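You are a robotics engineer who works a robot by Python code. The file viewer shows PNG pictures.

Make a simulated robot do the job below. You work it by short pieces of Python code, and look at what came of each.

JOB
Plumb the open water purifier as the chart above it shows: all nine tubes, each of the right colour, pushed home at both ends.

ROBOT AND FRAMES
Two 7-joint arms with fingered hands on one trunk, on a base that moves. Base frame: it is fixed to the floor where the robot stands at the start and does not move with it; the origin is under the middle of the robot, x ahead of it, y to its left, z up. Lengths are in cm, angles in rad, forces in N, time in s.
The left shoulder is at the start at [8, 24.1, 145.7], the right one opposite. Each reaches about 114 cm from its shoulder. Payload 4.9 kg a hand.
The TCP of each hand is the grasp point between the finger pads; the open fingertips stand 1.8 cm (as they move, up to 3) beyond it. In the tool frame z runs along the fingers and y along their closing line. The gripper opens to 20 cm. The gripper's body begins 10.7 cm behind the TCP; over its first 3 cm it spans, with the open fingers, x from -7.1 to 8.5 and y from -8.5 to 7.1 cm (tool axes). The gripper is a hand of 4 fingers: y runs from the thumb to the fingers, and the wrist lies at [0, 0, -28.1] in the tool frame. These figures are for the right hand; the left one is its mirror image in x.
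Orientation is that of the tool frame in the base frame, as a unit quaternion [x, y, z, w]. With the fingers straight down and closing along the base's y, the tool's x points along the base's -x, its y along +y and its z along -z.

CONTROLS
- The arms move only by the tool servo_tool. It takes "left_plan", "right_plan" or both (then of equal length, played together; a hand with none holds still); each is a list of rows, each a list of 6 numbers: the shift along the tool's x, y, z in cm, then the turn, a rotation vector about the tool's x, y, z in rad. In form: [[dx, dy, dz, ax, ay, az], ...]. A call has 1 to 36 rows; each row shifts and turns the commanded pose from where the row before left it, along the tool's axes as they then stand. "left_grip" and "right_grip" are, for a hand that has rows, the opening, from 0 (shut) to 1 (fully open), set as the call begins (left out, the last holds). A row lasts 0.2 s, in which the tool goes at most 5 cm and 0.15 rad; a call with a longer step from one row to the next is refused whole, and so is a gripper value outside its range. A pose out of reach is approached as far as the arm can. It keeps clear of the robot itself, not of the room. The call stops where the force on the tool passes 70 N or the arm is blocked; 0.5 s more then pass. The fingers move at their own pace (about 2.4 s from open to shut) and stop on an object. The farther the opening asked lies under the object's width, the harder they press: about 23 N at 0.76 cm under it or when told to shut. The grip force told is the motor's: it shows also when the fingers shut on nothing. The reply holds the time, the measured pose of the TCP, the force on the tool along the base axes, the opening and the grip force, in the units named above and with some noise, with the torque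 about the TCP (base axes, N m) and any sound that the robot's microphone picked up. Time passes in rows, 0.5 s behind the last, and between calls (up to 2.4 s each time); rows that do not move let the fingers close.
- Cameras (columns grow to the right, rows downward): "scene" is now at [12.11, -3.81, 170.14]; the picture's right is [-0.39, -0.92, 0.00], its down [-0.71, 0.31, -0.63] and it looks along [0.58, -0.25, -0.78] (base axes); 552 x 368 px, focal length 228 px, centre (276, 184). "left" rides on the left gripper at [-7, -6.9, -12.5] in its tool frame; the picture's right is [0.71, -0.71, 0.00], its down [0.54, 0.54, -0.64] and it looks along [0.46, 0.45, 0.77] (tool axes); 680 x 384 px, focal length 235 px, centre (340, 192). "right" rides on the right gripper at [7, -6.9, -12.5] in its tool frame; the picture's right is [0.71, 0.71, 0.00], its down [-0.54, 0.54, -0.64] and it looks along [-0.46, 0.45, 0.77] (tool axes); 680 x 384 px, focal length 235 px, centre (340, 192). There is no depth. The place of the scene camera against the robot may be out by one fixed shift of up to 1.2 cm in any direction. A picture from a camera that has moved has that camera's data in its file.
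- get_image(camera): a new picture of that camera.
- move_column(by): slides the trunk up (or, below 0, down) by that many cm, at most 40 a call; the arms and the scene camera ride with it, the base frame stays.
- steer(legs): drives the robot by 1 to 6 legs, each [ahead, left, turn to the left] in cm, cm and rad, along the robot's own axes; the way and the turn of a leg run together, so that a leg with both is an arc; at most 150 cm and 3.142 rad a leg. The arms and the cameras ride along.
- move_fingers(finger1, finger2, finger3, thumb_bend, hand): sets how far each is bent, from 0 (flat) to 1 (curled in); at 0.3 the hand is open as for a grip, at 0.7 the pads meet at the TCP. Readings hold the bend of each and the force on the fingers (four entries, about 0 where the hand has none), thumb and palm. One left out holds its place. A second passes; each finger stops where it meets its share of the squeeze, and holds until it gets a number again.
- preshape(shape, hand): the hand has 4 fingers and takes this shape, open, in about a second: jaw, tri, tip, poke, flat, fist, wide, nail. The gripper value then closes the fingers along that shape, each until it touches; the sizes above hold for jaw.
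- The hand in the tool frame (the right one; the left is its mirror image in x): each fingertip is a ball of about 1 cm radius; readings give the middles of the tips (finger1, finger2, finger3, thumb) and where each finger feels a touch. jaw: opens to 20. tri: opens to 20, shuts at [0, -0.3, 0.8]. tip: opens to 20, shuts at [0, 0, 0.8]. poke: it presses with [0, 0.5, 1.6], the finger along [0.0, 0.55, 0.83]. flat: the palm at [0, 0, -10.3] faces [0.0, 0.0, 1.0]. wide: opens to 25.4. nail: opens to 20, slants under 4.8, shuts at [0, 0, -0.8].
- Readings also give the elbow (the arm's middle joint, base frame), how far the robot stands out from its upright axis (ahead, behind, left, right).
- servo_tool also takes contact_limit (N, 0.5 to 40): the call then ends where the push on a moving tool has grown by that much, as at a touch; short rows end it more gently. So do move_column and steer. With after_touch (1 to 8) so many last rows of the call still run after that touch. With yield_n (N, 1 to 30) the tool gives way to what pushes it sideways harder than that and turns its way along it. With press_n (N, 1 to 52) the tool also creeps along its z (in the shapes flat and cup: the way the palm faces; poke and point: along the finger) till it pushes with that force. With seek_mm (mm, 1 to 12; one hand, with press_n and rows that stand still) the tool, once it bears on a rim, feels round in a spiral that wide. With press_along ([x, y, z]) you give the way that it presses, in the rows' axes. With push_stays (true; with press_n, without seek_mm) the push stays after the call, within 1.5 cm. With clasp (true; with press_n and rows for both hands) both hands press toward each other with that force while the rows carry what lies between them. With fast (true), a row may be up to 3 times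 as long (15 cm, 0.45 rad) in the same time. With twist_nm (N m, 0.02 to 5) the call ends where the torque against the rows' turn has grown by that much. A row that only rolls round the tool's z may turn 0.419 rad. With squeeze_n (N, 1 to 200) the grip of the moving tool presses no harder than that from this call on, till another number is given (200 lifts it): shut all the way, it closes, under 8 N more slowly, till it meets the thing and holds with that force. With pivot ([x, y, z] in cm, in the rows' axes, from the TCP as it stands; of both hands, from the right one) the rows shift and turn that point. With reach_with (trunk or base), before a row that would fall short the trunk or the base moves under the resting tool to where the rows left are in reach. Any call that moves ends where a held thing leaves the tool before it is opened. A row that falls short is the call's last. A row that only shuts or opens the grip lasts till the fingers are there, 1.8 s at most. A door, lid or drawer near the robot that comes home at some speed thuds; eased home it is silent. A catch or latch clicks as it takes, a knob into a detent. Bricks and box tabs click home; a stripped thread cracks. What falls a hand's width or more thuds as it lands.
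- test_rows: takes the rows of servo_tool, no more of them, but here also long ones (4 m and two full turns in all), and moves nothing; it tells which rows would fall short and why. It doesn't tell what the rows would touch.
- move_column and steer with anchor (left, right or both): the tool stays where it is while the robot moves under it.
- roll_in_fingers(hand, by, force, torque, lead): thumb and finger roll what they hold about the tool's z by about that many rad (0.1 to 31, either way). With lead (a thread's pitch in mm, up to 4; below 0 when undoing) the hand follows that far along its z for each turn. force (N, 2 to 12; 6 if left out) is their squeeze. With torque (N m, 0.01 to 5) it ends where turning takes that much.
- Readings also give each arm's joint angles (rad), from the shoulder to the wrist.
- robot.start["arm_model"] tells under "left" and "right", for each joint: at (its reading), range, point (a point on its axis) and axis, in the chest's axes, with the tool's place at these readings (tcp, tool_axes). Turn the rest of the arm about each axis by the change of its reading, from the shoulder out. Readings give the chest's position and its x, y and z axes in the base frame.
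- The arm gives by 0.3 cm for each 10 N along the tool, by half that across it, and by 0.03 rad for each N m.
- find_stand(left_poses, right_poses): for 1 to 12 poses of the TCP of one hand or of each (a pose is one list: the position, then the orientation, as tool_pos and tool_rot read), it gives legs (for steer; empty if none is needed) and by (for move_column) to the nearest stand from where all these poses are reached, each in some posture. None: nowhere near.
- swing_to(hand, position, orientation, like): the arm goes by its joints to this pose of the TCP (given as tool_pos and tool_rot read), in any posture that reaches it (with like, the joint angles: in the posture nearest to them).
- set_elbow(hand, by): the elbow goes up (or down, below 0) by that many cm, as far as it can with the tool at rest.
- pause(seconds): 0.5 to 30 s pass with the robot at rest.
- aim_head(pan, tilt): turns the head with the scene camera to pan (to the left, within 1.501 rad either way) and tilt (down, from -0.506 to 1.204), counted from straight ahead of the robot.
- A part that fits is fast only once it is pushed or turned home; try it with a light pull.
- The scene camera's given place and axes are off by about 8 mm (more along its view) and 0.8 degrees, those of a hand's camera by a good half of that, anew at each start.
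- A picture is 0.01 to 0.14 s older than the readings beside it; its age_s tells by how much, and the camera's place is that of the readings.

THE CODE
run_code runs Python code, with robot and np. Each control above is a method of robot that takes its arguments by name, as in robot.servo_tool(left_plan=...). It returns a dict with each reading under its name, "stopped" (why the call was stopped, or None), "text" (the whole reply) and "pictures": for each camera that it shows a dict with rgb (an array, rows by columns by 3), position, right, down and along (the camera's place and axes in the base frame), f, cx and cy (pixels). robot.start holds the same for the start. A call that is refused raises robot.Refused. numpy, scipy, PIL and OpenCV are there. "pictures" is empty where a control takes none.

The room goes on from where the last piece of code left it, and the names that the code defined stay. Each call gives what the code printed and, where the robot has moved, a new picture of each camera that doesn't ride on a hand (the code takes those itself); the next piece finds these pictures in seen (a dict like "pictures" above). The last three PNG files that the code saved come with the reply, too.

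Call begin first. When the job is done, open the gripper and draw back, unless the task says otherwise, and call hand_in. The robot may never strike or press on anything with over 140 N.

Request:
begin()

```text
The code runs in /workdir/runs/start0.
t: 0.0
left_tool_pos: [58.72, -1.74, 125.21]
left_tool_rot: [0.0, 1.0, 0.001, 0.0]
left_wrist_force: [0.3, -0.6, -0.7]
left_moment: [0.0, 0.02, 0.02]
left_grip_width: 20.01
left_finger_force: 0.0
left_shape: jaw
left_bend: [0.3, 0.3, 0.3, 0.3]
left_finger forces: [0.0, 0.1, 0.0, 0.0, 0.0, 0.0]
left_fingertips: [[-10.97, -0.06, 0.84], [0.0, 11.0, 0.8], [11.01, 0.03, 0.77], [0.03, -11.02, 0.8]]
left_joint angles: [0.443, 1.801, -1.571, 1.901, -1.358, 1.496, -0.12]
left_elbow: [49.14, 39.18, 155.86]
right_tool_pos: [30.43, -69.74, 128.25]
right_tool_rot: [0.0, 1.0, 0.002, -0.002]
right_wrist_force: [-0.6, 0.2, 0.3]
right_moment: [0.02, 0.01, -0.02]
right_grip_width: 20.01
right_finger_force: 0.2
right_shape: jaw
right_bend: [0.3, 0.3, 0.3, 0.3]
right_finger forces: [0.0, 0.0, 0.0, 0.0, 0.0, 0.1]
right_fingertips: [[10.93, -0.05, 0.77], [0.0, 10.93, 0.82], [-10.87, -0.06, 0.79], [-0.08, -11.06, 0.79]]
right_joint angles: [0.127, 1.794, 1.464, 2.056, 1.328, 1.56, -0.623]
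right_elbow: [50.6, -33.87, 155.91]
trunk travel left (down, up): [-47.5, 36.5]
robot x, y, heading: [0.14, 0.13, 0.001]
stands out: [70.9, 30.0, 45.8, 81.9]
chest position: [0.71, -0.25, 145.85]
chest axes: [[1.0, 0.0, -0.0046], [0.0, 1.0, 0.0014], [0.0046, -0.0014, 1.0]]
head pan, tilt: [-0.405, 0.885]
at 0 s; pictures: scene
```

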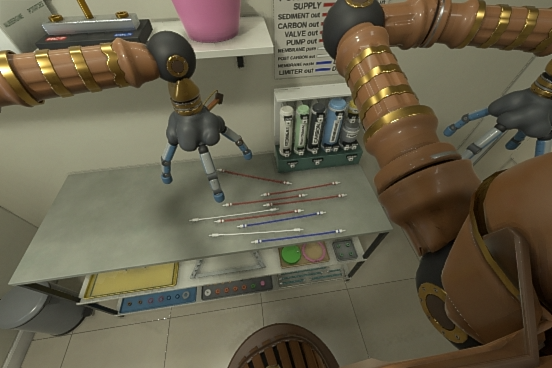

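```python
import numpy as np, cv2, json
from PIL import Image
print(robot.start.keys())
print(robot.start['arm_model'])
def save(p,name,scale=2,crop=None):
    im=p['rgb'] if isinstance(p,dict) else p
    im=np.asarray(im).astype(np.uint8)
    if crop is not None:
        x0,y0,x1,y1=crop; im=im[y0:y1,x0:x1]
    im=cv2.resize(im,None,fx=scale,fy=scale,interpolation=cv2.INTER_CUBIC)
    Image.fromarray(im).save(name)
r=robot.get_image(camera='scene')
print(r['text'])
s=r['pictures']['scene']
print({k:v for k,v in s.items() if k!='rgb'})
save(s,'s.png',3)
l=robot.get_image(camera='left')['pictures']['left']
save(l,'l.png',2)
rr=robot.get_image(camera='right')['pictures']['right']
save(rr,'r.png',2)
print({k:v for k,v in l.items() if k!='rgb'})
```

```text
dict_keys(['stopped', 'text', 't', 'left_tool_pos', 'left_tool_rot', 'left_wrist_force', 'left_moment', 'left_grip_width', 'left_finger_force', 'left_shape', 'left_bend', 'left_finger forces', 'left_fingertips', 'left_joint angles', 'left_elbow', 'right_tool_pos', 'right_tool_rot', 'right_wrist_force', 'right_moment', 'right_grip_width', 'right_finger_force', 'right_shape', 'right_bend', 'right_finger forces', 'right_fingertips', 'right_joint angles', 'right_elbow', 'trunk travel left (down, up)', 'robot x, y, heading', 'stands out', 'chest position', 'chest axes', 'head pan, tilt', 'pictures', 'arm_model'])
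{'left': {'at': [0.44349, 1.80048, -1.57062, 1.90136, -1.35717, 1.4961, -0.12043], 'range': [[-1.8675, 1.8675], [-1.15192, 2.16421], [-2.56563, 2.56563], [0.03491, 2.56563], [-2.86234, 2.86234], [-2.00713, 2.00713], [-3.00197, 3.00197]], 'point': [[7.27, 24.31, 11.05], [7.33, 24.3, 0.02], [19.11, 29.91, 3.12], [48.39, 39.26, 10.37], [54.0, 26.6, 10.33], [57.39, -1.19, 8.31], [57.45, -1.2, 1.31]], 'axis': [[-0.0046, 0.0014, 1.0], [0.4291, -0.9032, 0.0032], [-0.8785, -0.4182, -0.2312], [0.2102, 0.0962, -0.9729], [-0.1208, 0.9901, 0.0718], [0.9927, 0.1205, 0.0086], [-0.0088, 0.0018, 1.0]], 'slides': [False, False, False, False, False, False, False], 'tcp': [57.64, -1.24, -19.76], 'tool_axes': [[-1.0, -0.0004, -0.0088], [-0.0004, 1.0, -0.0018], [0.0088, -0.0018, -1.0]]}, 'right': {'at': [0.12811, 1.79437, 1.46485, 2.05547, 1.32732, 1.5605, -0.62326], 'range': [[-1.8675, 1.8675], [-1.15192, 2.16421], [-2.56563, 2.56563], [0.03491, 2.56563], [-2.86234, 2.86234], [-2.00713, 2.00713], [-3.00197, 3.00197]], 'point': [[7.27, -23.88, 11.11], [7.33, -23.89, 0.08], [20.29, -25.56, 3.12], [49.9, -33.52, 10.63], [45.44, -46.6, 11.48], [29.06, -69.39, 11.1], [29.12, -69.4, 4.1]], 'axis': [[0.0046, -0.0014, -1.0], [-0.1278, -0.9918, 0.0008], [0.9661, -0.1243, 0.2263], [0.2096, -0.1344, -0.9685], [-0.5836, -0.8119, -0.0136], [0.8119, -0.5837, 0.0078], [0.0083, -0.0019, -1.0]], 'slides': [False, False, False, False, False, False, False], 'tcp': [29.29, -69.44, -16.97], 'tool_axes': [[-1.0, 0.0001, -0.0083], [0.0001, 1.0, -0.0019], [0.0083, -0.0019, -1.0]]}}
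taken
{'position': array([ 12.11,  -3.81, 170.14]), 'right': array([-3.946e-01, -9.189e-01,  5.000e-04]), 'down': array([-0.7139,  0.3062, -0.6298]), 'along': array([ 0.5785, -0.2489, -0.7768]), 'f': 228.5, 'cx': 276.0, 'cy': 184.0, 'age_s': 0.044}
{'position': array([ 65.96,  -8.47, 137.96]), 'right': array([-0.7068, -0.7074, -0.0008]), 'down': array([-0.542 ,  0.5409,  0.6431]), 'along': array([-0.4544,  0.455 , -0.7658]), 'f': 235.1, 'cx': 340.0, 'cy': 192.0, 'age_s': 0.025}
at 0 s; pictures: s.png, l.png, r.png
```

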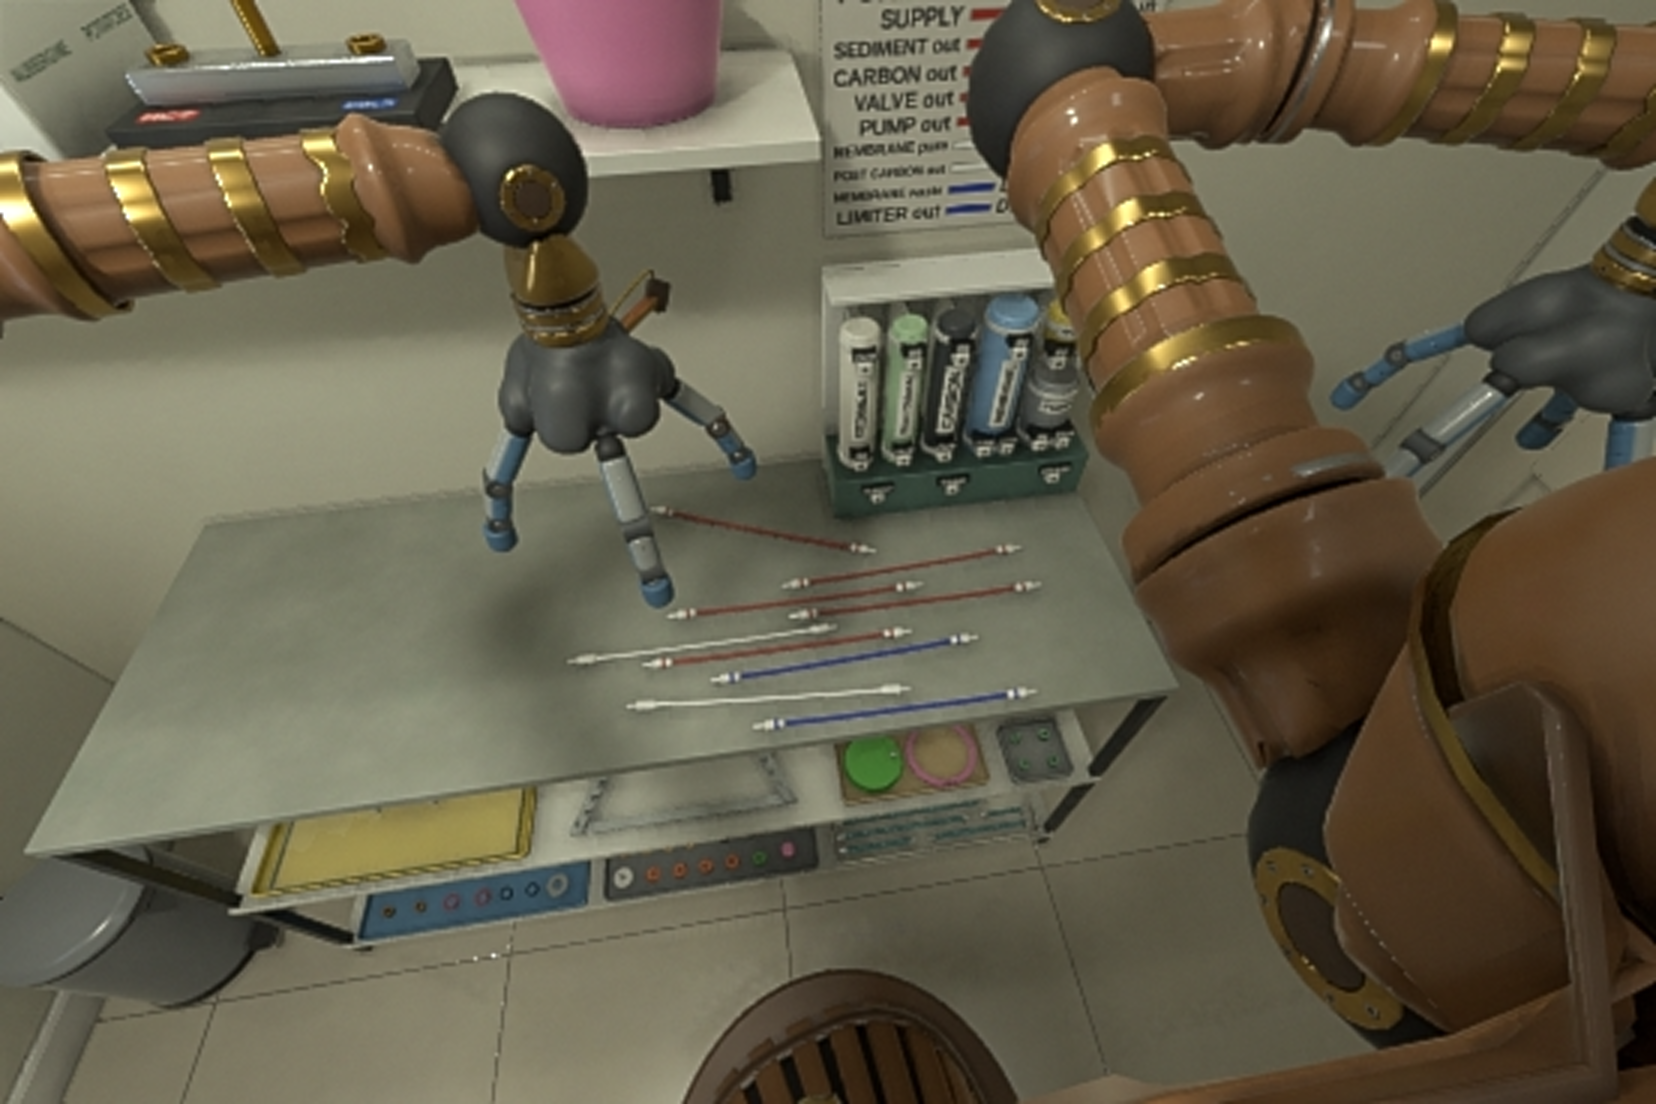

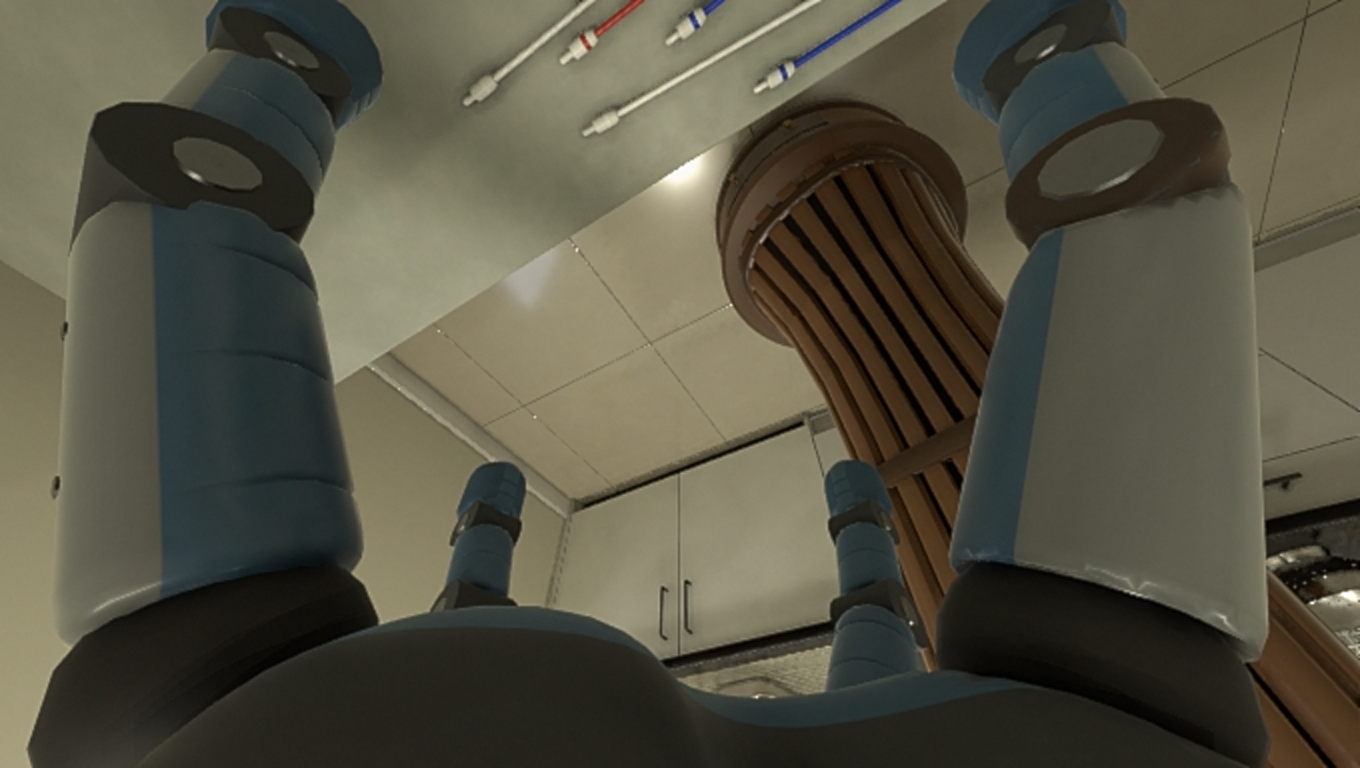

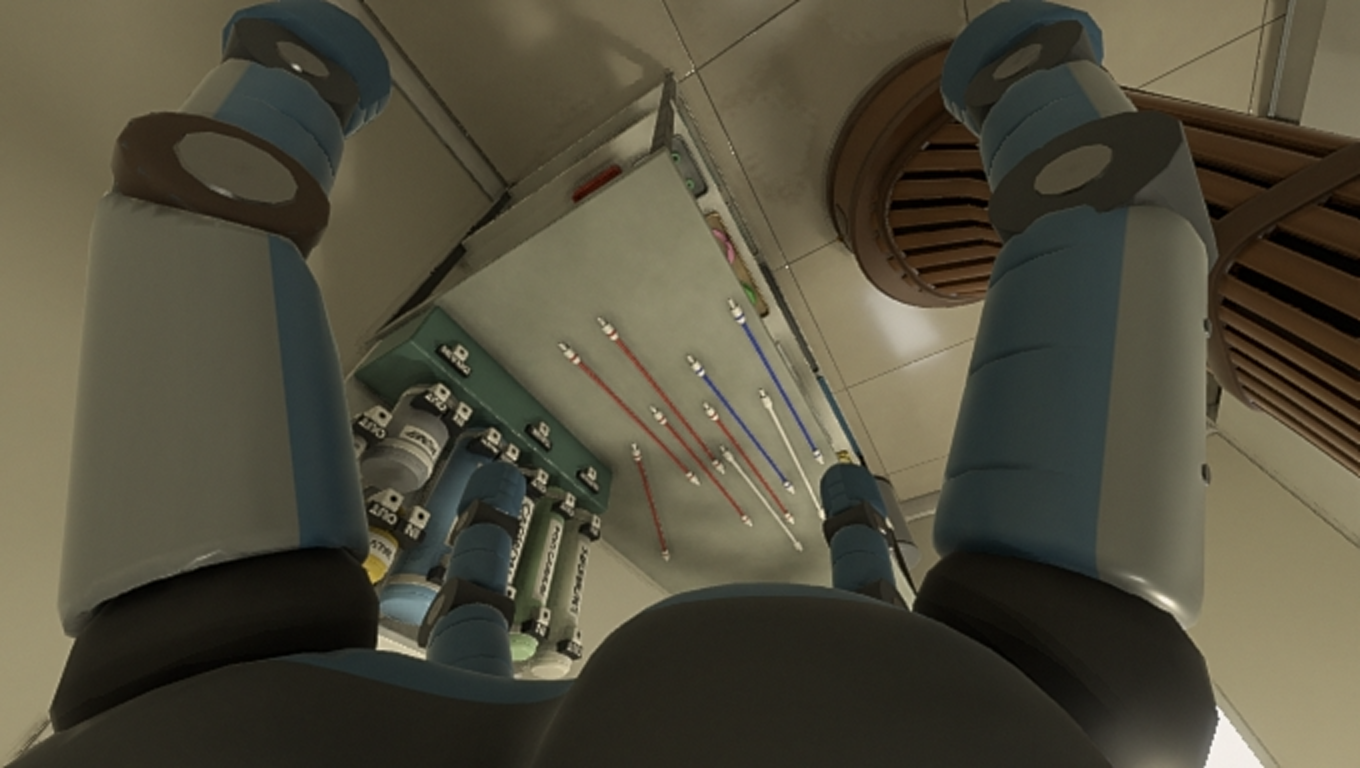

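```python
from scipy.spatial.transform import Rotation as Rot
np.set_printoptions(precision=3,suppress=True,linewidth=150)
def ray(p,u,v):
    d=p['along']+p['right']*(u-p['cx'])/p['f']+p['down']*(v-p['cy'])/p['f']
    return np.array(p['position'],float),d/np.linalg.norm(d)
def tri(obs):
    A=np.zeros((3,3));b=np.zeros(3);rs=[]
    for p,u,v in obs:
        o,d=ray(p,u,v);M=np.eye(3)-np.outer(d,d);A+=M;b+=M@o;rs.append((o,M))
    X=np.linalg.solve(A,b)
    return X,[round(float(np.linalg.norm(M@(X-o))),2) for o,M in rs]
def proj(p,X):
    d=np.asarray(X,float)-p['position']
    z=d@p['along']
    return np.stack([p['cx']+p['f']*(d@p['right'])/z,p['cy']+p['f']*(d@p['down'])/z],-1)
def onplane(p,u,v,z=None,n=None,p0=None):
    o,d=ray(p,u,v)
    if z is not None: n=np.array([0,0,1.]);p0=np.array([0,0,z])
    return o+d*((p0-o)@n)/(d@n)
S0,R0,L0=s,rr,l
for nm,a,b in [('corner',(1177,687),(668,146)),('blue near R tip',(1037,691),(729,298)),('red R tip',(1041,585),(599,317)),('red2 R tip',(1021,548),(559,343)),('drain',(1054,476),(461,352)),('supply',(878,496),(591,473)),('red far L tip',(650,510),(668,561))]:
    print(nm,tri([(s,a[0]/3,a[1]/3),(rr,b[0]/2,b[1]/2)]))
for nm,a,b in [('white L tip',(566,661),(465,104)),('blue L tip',(752,727),(755,91))]:
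    print(nm,tri([(s,a[0]/3,a[1]/3),(l,b[0]/2,b[1]/2)]))
```

```text
corner (array([ 34.777, -67.947,  82.116]), [0.49, 0.49])
blue near R tip (array([ 42.135, -48.73 ,  83.113]), [0.13, 0.13])
red R tip (array([ 57.22 , -59.62 ,  83.367]), [0.19, 0.19])
red2 R tip (array([ 64.934, -60.978,  83.297]), [0.13, 0.13])
drain (array([ 72.373, -71.065,  88.577]), [0.5, 0.5])
supply (array([ 80.363, -42.164,  88.219]), [0.33, 0.33])
red far L tip (array([96.985, -7.223, 83.77 ]), [0.07, 0.07])
white L tip (array([74.761, 12.501, 82.031]), [1.25, 1.25])
blue L tip (array([54.46 , -9.317, 80.146]), [1.11, 1.11])
at 0 s; pictures: none, as the robot has not moved
```

```python
import time
for nm,a in [('FL',(25,852)),('FR',(1177,687)),('BL',(205,523)),('Bmid',(820,458))]:
    print(nm,onplane(S0,a[0]/3,a[1]/3,z=82.5))
r=robot.set_elbow(hand='right',by=-30)
print(r['text'])
r=robot.aim_head(pan=-0.55,tilt=0.45)
s=robot.get_image(camera='scene')['pictures']['scene']
save(s,'s.png',3)
S1=s
```

```text
FL [72.726 76.215 82.5  ]
FR [ 35.175 -67.69   82.5  ]
BL [125.053  63.124  82.5  ]
Bmid [ 98.551 -39.372  82.5  ]
t: 1.9
left_tool_pos: [58.74, -1.71, 125.21]
left_tool_rot: [0.0, 1.0, 0.001, -0.001]
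left_wrist_force: [-0.1, 0.3, -0.2]
left_moment: [0.0, 0.0, -0.02]
left_grip_width: 20.01
left_finger_force: 0.1
left_shape: jaw
left_bend: [0.3, 0.3, 0.3, 0.3]
left_finger forces: [0.0, 0.1, 0.0, 0.1, 0.1, 0.0]
left_fingertips: [[-10.97, -0.06, 0.84], [0.0, 11.0, 0.8], [11.01, 0.03, 0.77], [0.03, -11.02, 0.8]]
left_joint angles: [0.443, 1.801, -1.571, 1.901, -1.354, 1.497, -0.122]
left_elbow: [49.14, 39.18, 155.86]
right_tool_pos: [30.44, -69.72, 128.26]
right_tool_rot: [0.0, 1.0, 0.002, -0.002]
right_wrist_force: [0.0, -0.1, 0.6]
right_moment: [0.02, -0.01, 0.01]
right_grip_width: 20.01
right_finger_force: 0.2
right_shape: jaw
right_bend: [0.3, 0.3, 0.3, 0.3]
right_finger forces: [0.0, 0.0, 0.0, 0.0, 0.0, 0.0]
right_fingertips: [[10.93, -0.05, 0.77], [0.0, 10.93, 0.82], [-10.87, -0.06, 0.79], [-0.08, -11.06, 0.79]]
right_joint angles: [0.23, 1.391, 1.176, 2.054, 1.553, 2.004, -0.681]
right_elbow: [50.46, -38.06, 139.36]
right hand out of reach, approached as far as the arm can: row 1
trunk travel left (down, up): [-47.5, 36.5]
robot x, y, heading: [0.14, 0.13, 0.001]
stands out: [70.9, 30.0, 45.8, 81.9]
chest position: [0.68, -0.11, 145.72]
chest axes: [[1.0, 0.0, -0.0046], [0.0, 1.0, 0.0014], [0.0046, -0.0014, 1.0]]
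head pan, tilt: [-0.405, 0.885]
at 3 s; pictures: scene, s.png
```

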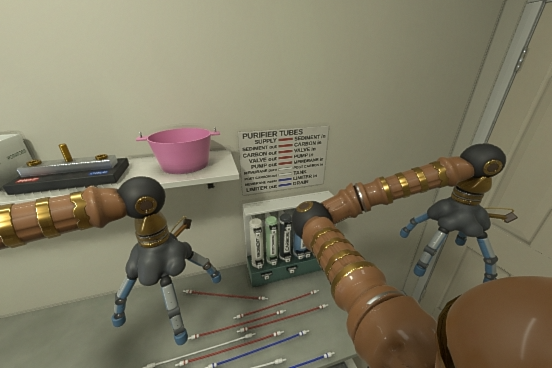

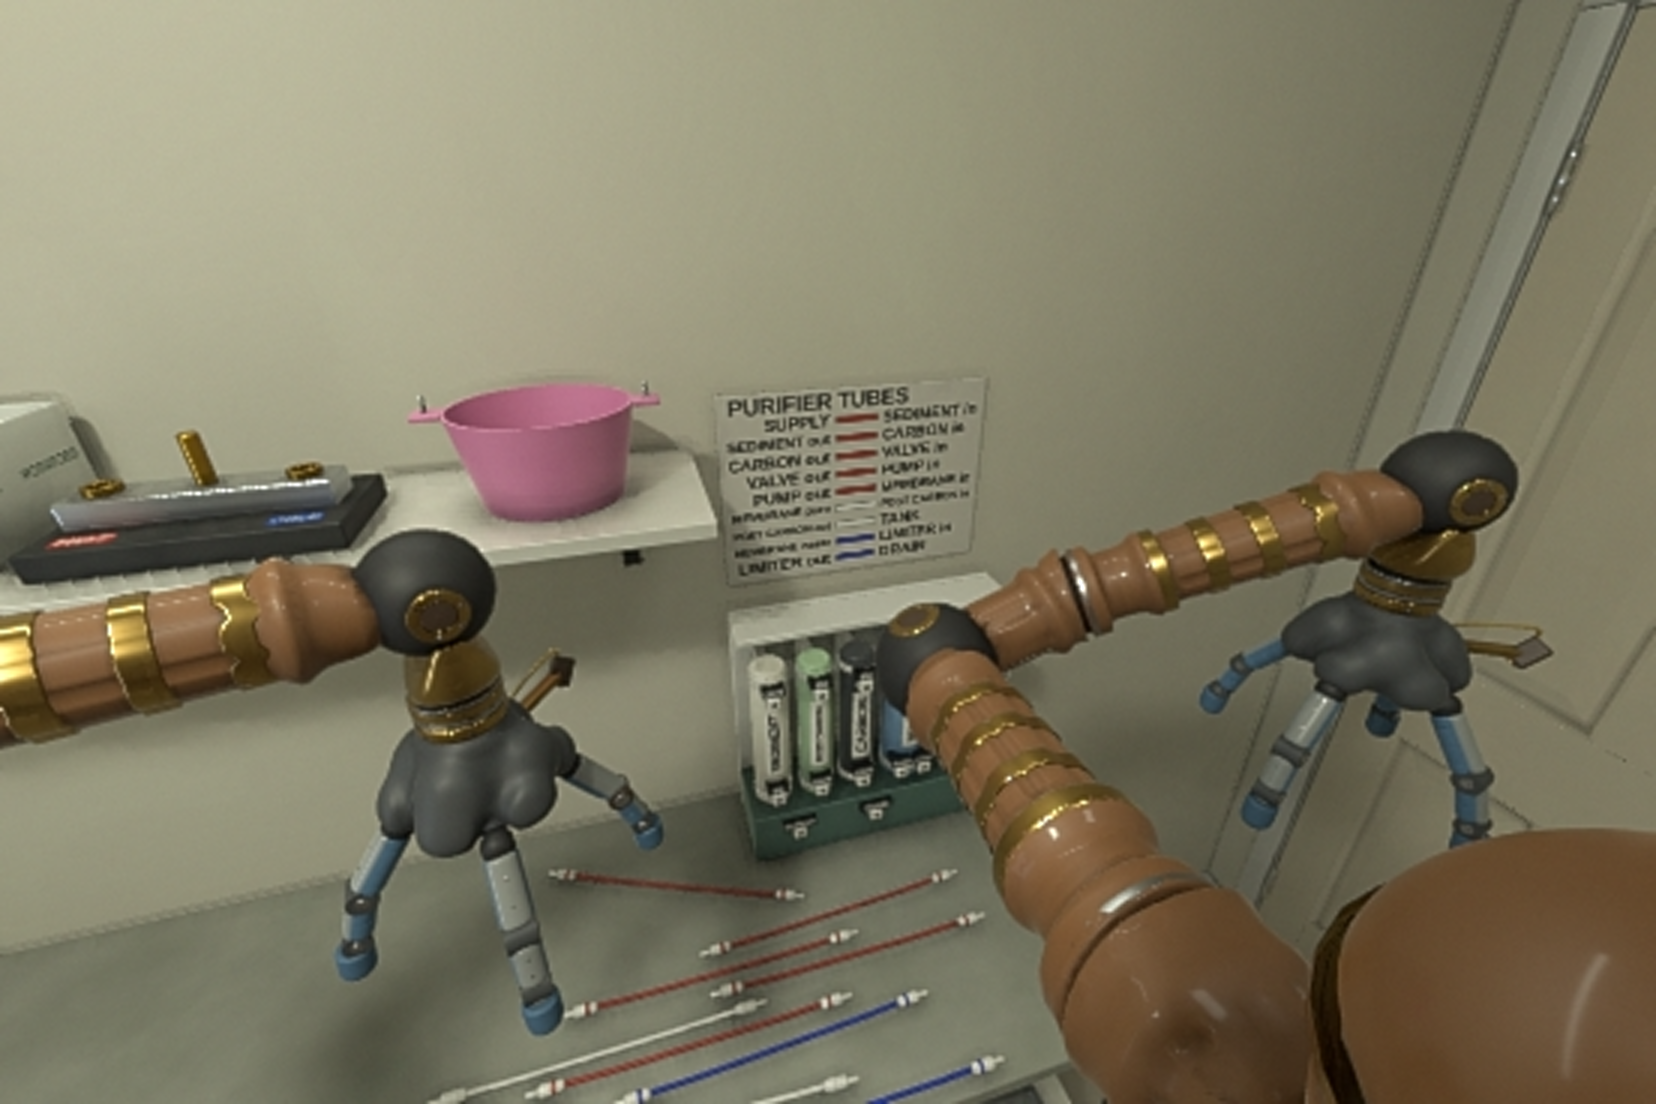

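```python
robot.aim_head(pan=-1.3,tilt=0.75)
S2=robot.get_image(camera='scene')['pictures']['scene']
robot.aim_head(pan=0.9,tilt=0.7)
S3=robot.get_image(camera='scene')['pictures']['scene']
save(np.hstack([S2['rgb'],S3['rgb']]),'s.png',1.6)
robot.aim_head(pan=-0.55,tilt=0.7)
```

```text
at 9 s; pictures: scene, s.png
```

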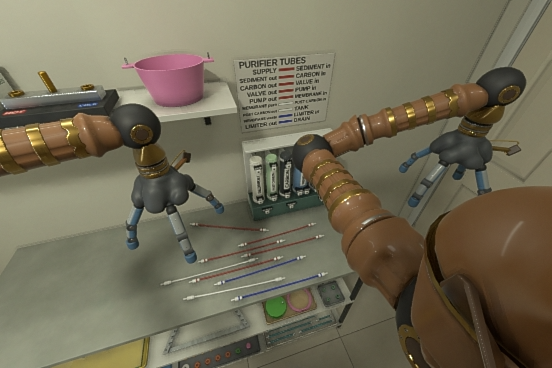

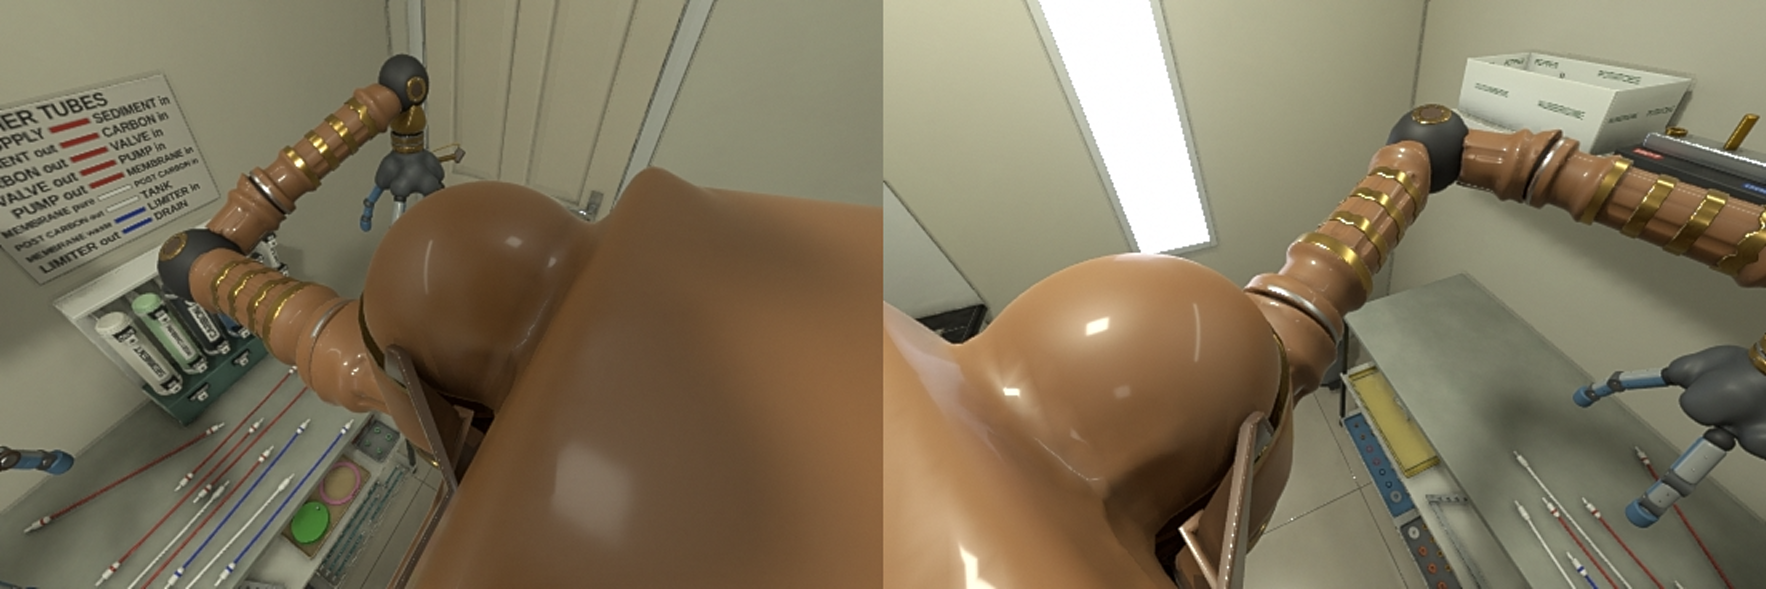

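```python
TH=-0.255
def setframe(th):
    global TH,N_,T_,RT
    TH=th;N_=np.array([np.cos(th),np.sin(th),0]);T_=np.array([-np.sin(th),np.cos(th),0]);RT=np.stack([N_,T_,[0,0,1]],1)
setframe(TH)
toT=lambda X:np.asarray(X,float)@RT
toB=lambda X:np.asarray(X,float)@RT.T
wall=N_*105.1
for nm,a in [('corner top',(1505,5)),('corner low',(1210,870)),('chartTL',(714,392)),('chartBR',(972,555)),('shelf back R',(693,452)),('pur top back L',(728,608)),('pur top back R',(985,573))]:
    print(nm,toT(onplane(S1,a[0]/3,a[1]/3,n=N_,p0=wall)))
sh=onplane(S1,693/3,452/3,n=N_,p0=wall)[2]
print('shelf front R',toT(onplane(S1,718/3,520/3,z=sh)))
print('purbase FL',toT(onplane(S0,835/3,518/3,z=82.5)),toT(onplane(S0,1080/3,490/3,z=82.5)))
AM=robot.start['arm_model']
def fk(hand,q,full=False):
    m=AM[hand];Rr=np.eye(3);t=np.zeros(3);pts=[];axs=[]
    for i in range(7):
        a=np.array(m['axis'][i]);a=a/np.linalg.norm(a);p=np.array(m['point'][i])
        pts.append(Rr@p+t);axs.append(Rr@a)
        Ri=Rot.from_rotvec(a*(q[i]-m['at'][i])).as_matrix()
        t=Rr@(p-Ri@p)+t;Rr=Rr@Ri
    P=Rr@np.array(m['tcp'])+t;Rt=Rr@np.array(m['tool_axes']).T
    return (P,Rt,np.array(pts),np.array(axs)) if full else (P,Rt)
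def state():
    return robot.pause(seconds=0.5)
st=state()
Cp=np.array(st['chest position']);Ca=np.array(st['chest axes']).T
for h in ('left','right'):
    P,Rt,pts,axs=fk(h,st[h+'_joint angles'],True)
    print(Ca@P+Cp,st[h+'_tool_pos'],Rot.from_matrix(Ca@Rt).as_quat(),st[h+'_tool_rot'])
P,Rt,pts,axs=fk('right',np.zeros(7),True);print(P,Rt,pts,axs,sep='\n')
```

```text
corner top [ 105.1   -133.425  202.358]
corner low [ 105.1   -135.772   19.793]
chartTL [105.1   -14.573 153.801]
chartBR [105.1   -55.29  124.055]
shelf back R [105.1   -11.167 145.92 ]
pur top back L [105.1   -14.341 120.911]
pur top back R [105.1   -58.133 120.24 ]
shelf front R [ 81.045 -10.842 145.92 ]
purbase FL [ 90.161 -13.655  82.5  ] [ 90.239 -57.736  82.5  ]
[ 58.234  -1.329 125.716] [58.73, -1.75, 125.2] [-0.     1.     0.     0.001] [0.0, 1.0, 0.001, -0.001]
[ 29.903 -69.562 128.627] [30.44, -69.75, 128.24] [ 0.     1.    -0.     0.001] [0.0, 1.0, 0.002, -0.002]
[   7.857  -24.046 -113.981]
[[ 0.     1.     0.005]
 [ 1.    -0.    -0.001]
 [-0.001  0.005 -1.   ]]
[[  7.27  -23.88   11.11 ]
 [  7.329 -23.889   0.08 ]
 [  7.394 -23.91  -13.336]
 [ 11.677 -23.956 -44.612]
 [  7.595 -23.973 -57.842]
 [  7.724 -24.012 -85.91 ]
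 [  7.76  -24.022 -92.91 ]]
[[ 0.005 -0.001 -1.   ]
 [-0.    -1.     0.001]
 [ 0.005 -0.001 -1.   ]
 [-0.    -1.     0.001]
 [ 0.005 -0.001 -1.   ]
 [-0.    -1.     0.001]
 [ 0.005 -0.001 -1.   ]]
at 10 s; pictures: scene
```

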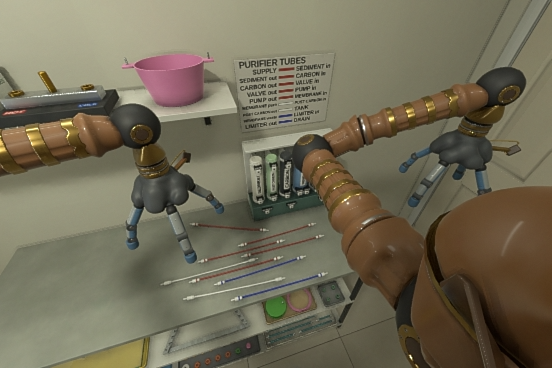

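```python
robot.aim_head(pan=0.0,tilt=0.7)
ims=[]
def hinfo(r,h):
    print(r[h+'_shape'],r[h+'_grip_width'],r[h+'_bend'],r[h+'_fingertips'])
def snap(cam): return robot.get_image(camera=cam)['pictures'][cam]
r=robot.preshape(shape='tip',hand='left');hinfo(r,'left')
ims.append(snap('scene')['rgb'][100:300,176:376])
r=robot.servo_tool(left_plan=[[0]*6],left_grip=0.15);hinfo(r,'left')
r=robot.pause(seconds=1);hinfo(r,'left')
ims.append(snap('scene')['rgb'][100:300,176:376])
a=snap('left')
r=robot.preshape(shape='nail',hand='left');hinfo(r,'left')
r=robot.servo_tool(left_plan=[[0]*6],left_grip=0.15);hinfo(r,'left')
r=robot.pause(seconds=1);hinfo(r,'left')
ims.append(snap('scene')['rgb'][100:300,176:376])
b=snap('left')
save(np.hstack(ims),'s.png',2.5)
save(np.hstack([a['rgb'],b['rgb']]),'l.png',1)
```

```text
tip 20.01 [0.0, 0.3, 0.0, 0.3] [[-14.23, 0.01, -1.01], [0.0, 11.0, 0.8], [14.15, 0.02, -0.97], [0.03, -11.02, 0.8]]
tip 2.93 [0.0, 0.64, 0.0, 0.64] [[-14.61, -0.08, -1.3], [0.05, 2.49, 0.66], [14.67, 0.0, -1.29], [-0.01, -2.52, 0.89]]
tip 2.93 [0.0, 0.64, 0.0, 0.64] [[-14.61, -0.08, -1.3], [0.05, 2.49, 0.66], [14.67, 0.0, -1.29], [-0.01, -2.52, 0.89]]
nail 18.62 [0.0, 0.31, 0.0, 0.33] [[-14.61, -0.08, -1.3], [0.03, 10.78, 0.75], [14.67, 0.0, -1.29], [-0.03, -10.72, 0.95]]
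nail 2.99 [0.0, 0.72, 0.0, 0.58] [[-14.13, 0.06, -0.92], [0.02, 2.0, -1.03], [14.15, -0.01, -0.94], [0.05, -2.4, -0.9]]
nail 2.9 [0.0, 0.7, 0.0, 0.59] [[-14.32, 0.06, -1.17], [0.03, 2.5, -0.81], [14.38, -0.05, -1.14], [0.0, -2.43, -0.79]]
at 23 s; pictures: scene, s.png, l.png
```

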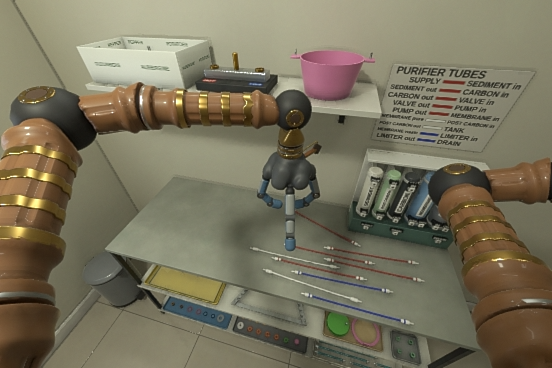

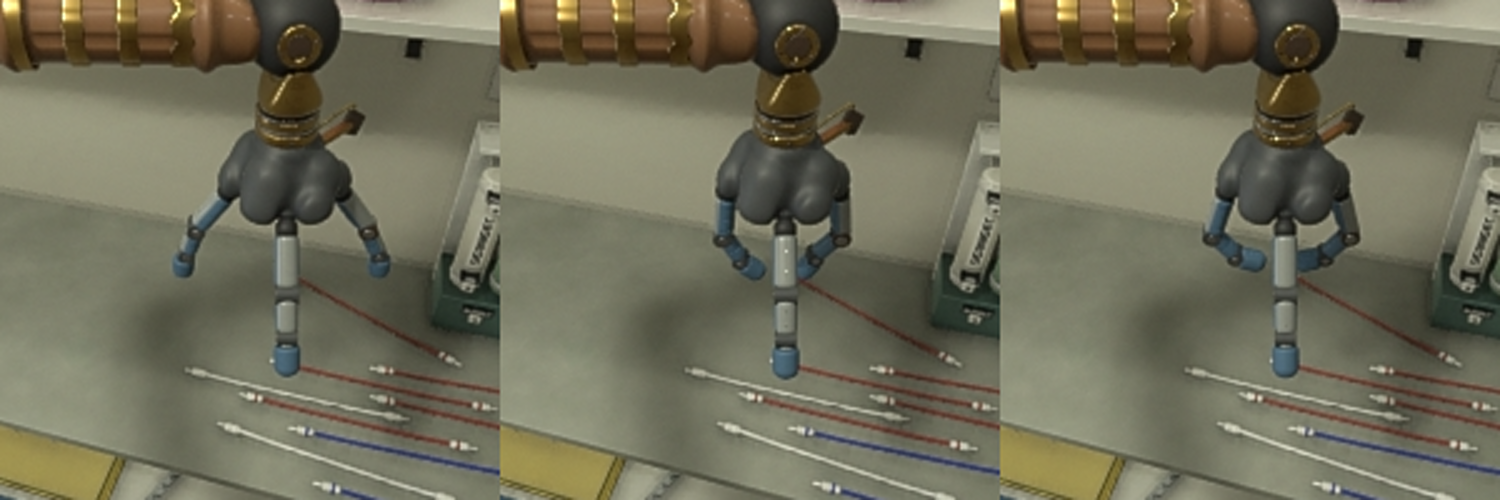

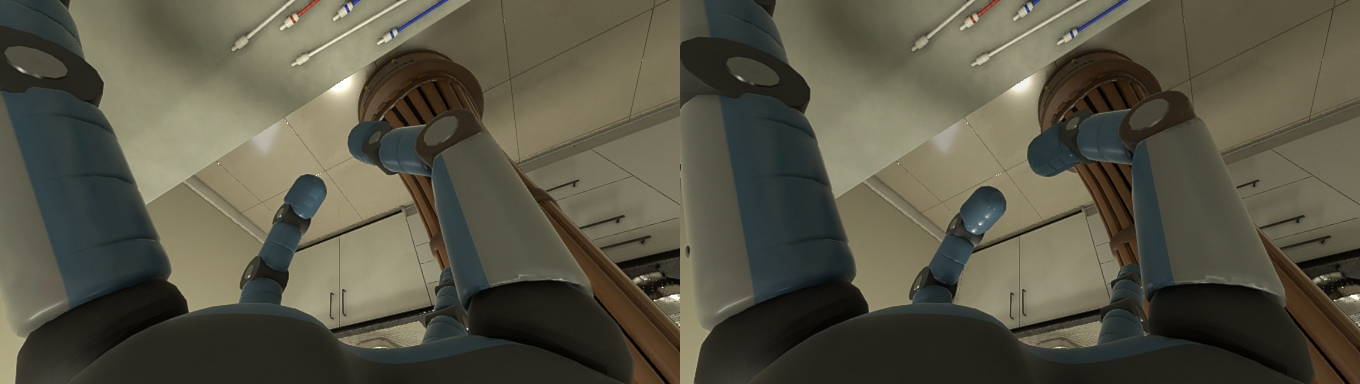

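```python
ST={}
def upd(r):
    global ST
    if 'right_tool_pos' in r: ST=r
    return r
def pose(h,r=None):
    r=r or ST
    return np.array(r[h+'_tool_pos'],float),Rot.from_quat(r[h+'_tool_rot']).as_matrix()
def mkrows(P0,R0,wps,step=4.0,astep=0.12):
    rows=[];Pp,Rp=P0,R0
    for P1,R1 in wps:
        Pa,Ra=Pp,Rp
        rv=Rot.from_matrix(Ra.T@R1).as_rotvec()
        n=max(1,int(np.ceil(max(np.linalg.norm(P1-Pa)/step,np.linalg.norm(rv)/astep))))
        for i in range(1,n+1):
            Pn=Pa+(P1-Pa)*i/n;Rn=Ra@Rot.from_rotvec(rv*i/n).as_matrix()
            rows.append([float(x) for x in np.r_[Rp.T@(Pn-Pp),Rot.from_matrix(Rp.T@Rn).as_rotvec()]])
            Pp,Rp=Pn,Rn
    return rows
def brief(r,h):
    P,R=pose(h,r)
    print(h,'t',r['t'],'posT',toT(P).round(2),'F',toT(r[h+'_wrist_force']).round(1),'w',r[h+'_grip_width'],'gf',r[h+'_finger_force'],'stop',r['stopped'])
    for ln in r['text'].split('\n'):
        if not (ln.startswith(('t:','left_','right_','trunk travel','robot x','stands out','chest ','head pan'))): print('   >',ln)
r=upd(robot.steer(legs=[[0,0,-0.256],[0,-28,0]]))
print(r['robot x, y, heading'],r['stopped'],toT([*r['robot x, y, heading'][:2],0]))
brief(r,'left');brief(r,'right')
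robot.aim_head(pan=-0.1,tilt=0.7)
S4=snap('scene');save(S4,'s.png',2.5)
```

```text
[-7.05, -26.84, -0.253] None [ -0.052 -27.75    0.   ]
left t 26.1 posT [ 58.51 -29.06 125.43] F [ 0.2  0.9 -0.1] w 2.9 gf 0.0 stop None
right t 26.1 posT [ 30.7  -97.49 128.4 ] F [0.7 0.4 0. ] w 20.01 gf 0.1 stop None
at 27 s; pictures: scene, s.png
```

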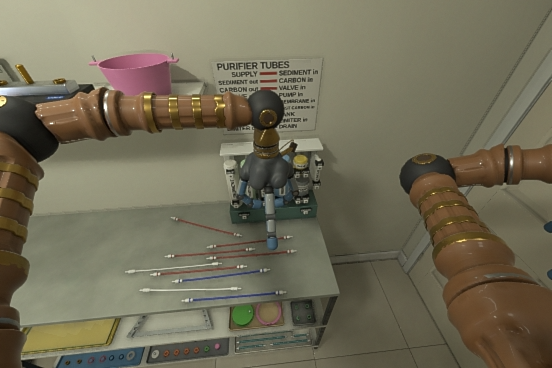

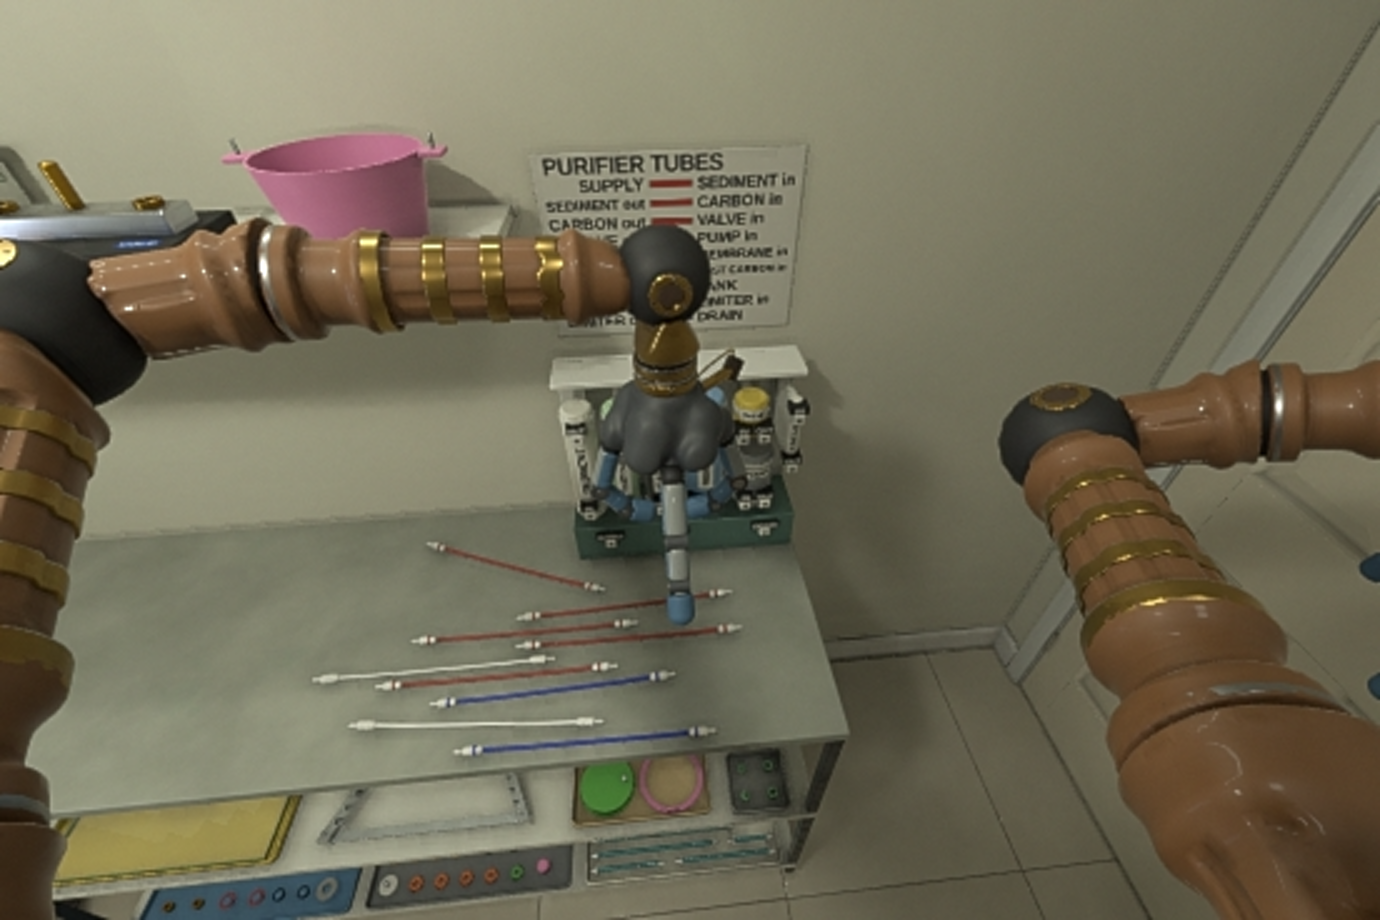

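```python
def Rdown(yaw=0.0):
    # tool straight down, closing along table y when yaw=0 (table frame)
    return Rot.from_euler('z',yaw).as_matrix()@np.diag([-1.,1,-1])
def go(h,wpsT,grip=None,step=4.0,astep=0.12,tail=0,quiet=False,**kw):
    if isinstance(wpsT,tuple): wpsT=[wpsT]
    P0,R0=pose(h)
    wps=[];Rl=R0;Pl=P0
    for P,R in wpsT:
        Rl=Rl if R is None else RT@R
        Pl=Pl if P is None else toB(P)
        wps.append((Pl,Rl))
    rows=mkrows(P0,R0,wps,step,astep)+[[0.]*6]*tail
    for i in range(0,len(rows),36):
        a={h+'_plan':rows[i:i+36]}
        if grip is not None: a[h+'_grip']=grip
        r=upd(robot.servo_tool(**a,**kw))
        if r['stopped']: break
    if not quiet or r['stopped']: brief(r,h)
    return r
def poseT(h,r=None):
    P,R=pose(h,r);return toT(P),RT.T@R
go('left',([52,12,122],Rdown(0)))
print(ST['left_joint angles'],toT(ST['left_elbow']))
r=upd(robot.move_column(by=-15));brief(r,'left');brief(r,'right')
robot.aim_head(pan=-0.1,tilt=0.6)
S5=snap('scene');save(S5,'s.png',6,crop=(196,110,356,270))
print(toT(S5['position']))
```

```text
left t 30.5 posT [ 52.22  11.79 122.21] F [ 1.   0.3 -0.5] w 2.9 gf 0.1 stop None
   > left joints allow a turn about the tool's z of: [2.269, -3.84]
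[1.381, 1.73, -1.545, 2.192, -1.429, 1.501, -0.761] [ 20.382  38.444 152.44 ]
left t 33.0 posT [ 52.39  11.69 107.22] F [-0.3 -0.1 -0.1] w 2.9 gf 0.0 stop None
right t 33.0 posT [ 30.65 -97.7  113.4 ] F [ 0.9 -0.4 -0.3] w 20.01 gf 0.0 stop None
[ 14.214 -29.116 157.9  ]
at 34 s; pictures: scene, s.png
```

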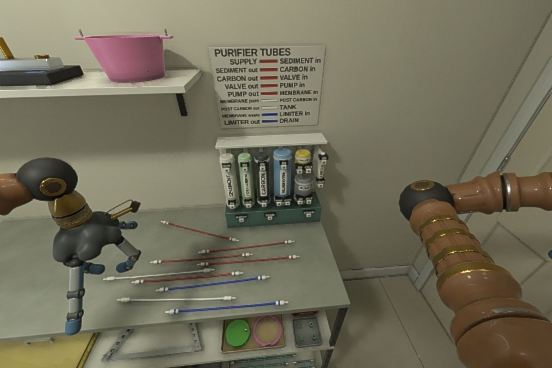

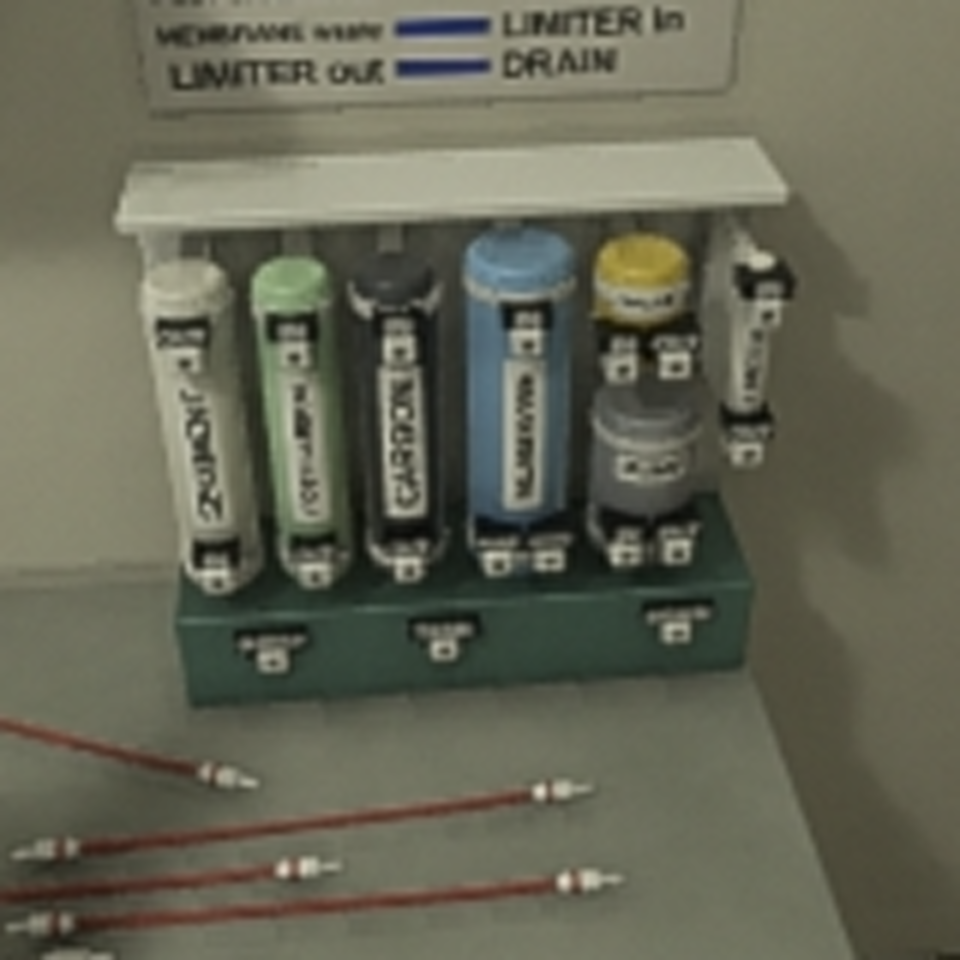

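```python
from scipy.optimize import least_squares
def camtool(h,pic):
    P,R=pose(h)
    return R.T@(pic['position']-P),R.T@np.stack([pic['right'],pic['down'],pic['along']],1)
upd(robot.pause(seconds=0.5))
CAM={h:camtool(h,snap(h)) for h in('left','right')}
print(CAM)
def lookpose(h,C,Tg,up):
    # up: table-frame direction of the picture's top
    C=np.array(C,float);a=np.array(Tg,float)-C;a/=np.linalg.norm(a)
    d=-np.array(up,float);d-=a*(d@a);d/=np.linalg.norm(d);rt=np.cross(d,a)
    Rc=np.stack([rt,d,a],1);R=Rc@CAM[h][1].T
    R=Rot.from_matrix(R).as_matrix()
    return C-R@CAM[h][0],R
def chest():
    return np.array(ST['chest position']),np.array(ST['chest axes']).T
def fkT(h,q,dz=0):
    Cp,Ca=chest();Cp=Cp+[0,0,dz]
    P,R,pts,ax=fk(h,q,True)
    return toT(Ca@P+Cp),RT.T@Ca@R,toT(pts@Ca.T+Cp)
def ik(h,P,R,q0,dz=0,w=0.3):
    lo,hi=np.array(AM[h]['range']).T;q0=np.clip(np.array(q0,float),lo+0.03,hi-0.03)
    def f(q):
        p,r_,_=fkT(h,q,dz)
        return np.r_[p-P,30*Rot.from_matrix(r_.T@R).as_rotvec(),w*(q-q0),w*0.5*((q-(lo+hi)/2)/((hi-lo)/2))**5*3]
    s=least_squares(f,q0,bounds=(lo+0.02,hi-0.02),max_nfev=60)
    return s.x,np.linalg.norm(s.fun[:6])
def iks(h,P,R,n=12,dz=0,seed=0,show=True):
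    rng=np.random.default_rng(seed);lo,hi=np.array(AM[h]['range']).T;out=[]
    for i in range(n):
        q0=ST[h+'_joint angles'] if i==0 else lo+(hi-lo)*rng.uniform(.15,.85,7)
        q,e=ik(h,np.array(P,float),R,q0,dz,w=0.15)
        if e<0.3:
            m=np.min(np.minimum(q-lo,hi-q));out.append((m,q,fkT(h,q,dz)[2][3]))
    out.sort(key=lambda a:-a[0])
    if show:
        for m,q,el in out[:6]: print(round(m,2),q.round(2),'elbow',el.round(0))
    return out
print(toT(chest()[0]))
P,R=lookpose('right',[62,-40,108],[90,-40,101],[0,0,-1]);print(P,R)
o=iks('right',P,R)
```

```text
{'left': (array([ -7.048,  -6.915, -12.492]), array([[ 0.707,  0.541,  0.455],
       [-0.707,  0.542,  0.455],
       [ 0.   , -0.643,  0.766]])), 'right': (array([  6.861,  -6.946, -12.31 ]), array([[ 0.707, -0.543, -0.453],
       [ 0.707,  0.54 ,  0.456],
       [-0.003, -0.643,  0.766]]))}
[  0.453 -28.063 130.58 ]
[ 77.131 -39.977 103.767] [[-0.571  0.574  0.587]
 [ 0.707  0.707 -0.003]
 [-0.417  0.414 -0.81 ]]
0.59 [-1.15  1.3   1.47  1.98  2.22  1.32  1.56] elbow [ 29. -14. 119.]
0.58 [ 0.71  1.59 -1.68  1.98  0.92 -1.31  0.6 ] elbow [ 45. -78. 131.]
0.55 [-1.15  1.61  1.7   1.98  2.1   1.04  1.36] elbow [ 30. -13. 132.]
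0.51 [ 0.71  1.36 -1.51  1.98  0.81 -1.5   0.44] elbow [ 44. -77. 121.]
0.49 [-1.1   1.06  1.26  1.98 -0.79 -1.52 -1.41] elbow [ 29. -18. 110.]
0.33 [ 0.66  1.83 -1.87  1.98 -2.12  1.09 -2.38] elbow [ 45. -75. 141.]
at 35 s; pictures: scene
```

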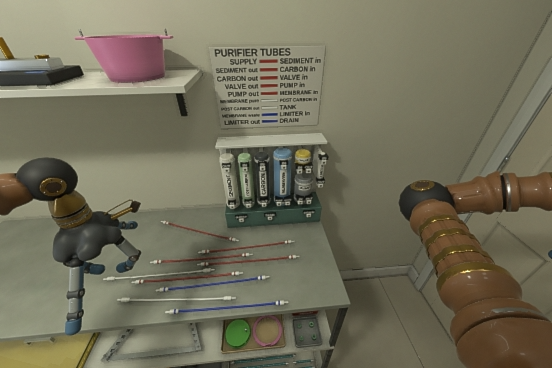

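```python
def swing(h,P,R,like=None):
    a=dict(hand=h,position=[float(x) for x in toB(P)],orientation=[float(x) for x in Rot.from_matrix(RT@R).as_quat()])
    if like is not None: a['like']=[float(x) for x in like]
    r=upd(robot.swing_to(**a));brief(r,h);print(r[h+'_joint angles'],toT(r[h+'_elbow']));return r
Pi=np.array([55,-70,118.])
q,e=ik('right',Pi,R,[0.71,1.59,-1.68,1.98,0.92,-1.31,0.6]);print(q,e,fkT('right',q)[2][3])
try:
    swing('right',Pi,R,q)
except robot.Refused as ex: print('refused',ex)
```

```text
[ 1.61   1.448 -1.205  2.452  1.317 -1.468  0.019] 0.016561703123993618 [ 10.051 -96.629 126.709]
refused it found no way there; nothing moved
at 35 s; pictures: scene
```

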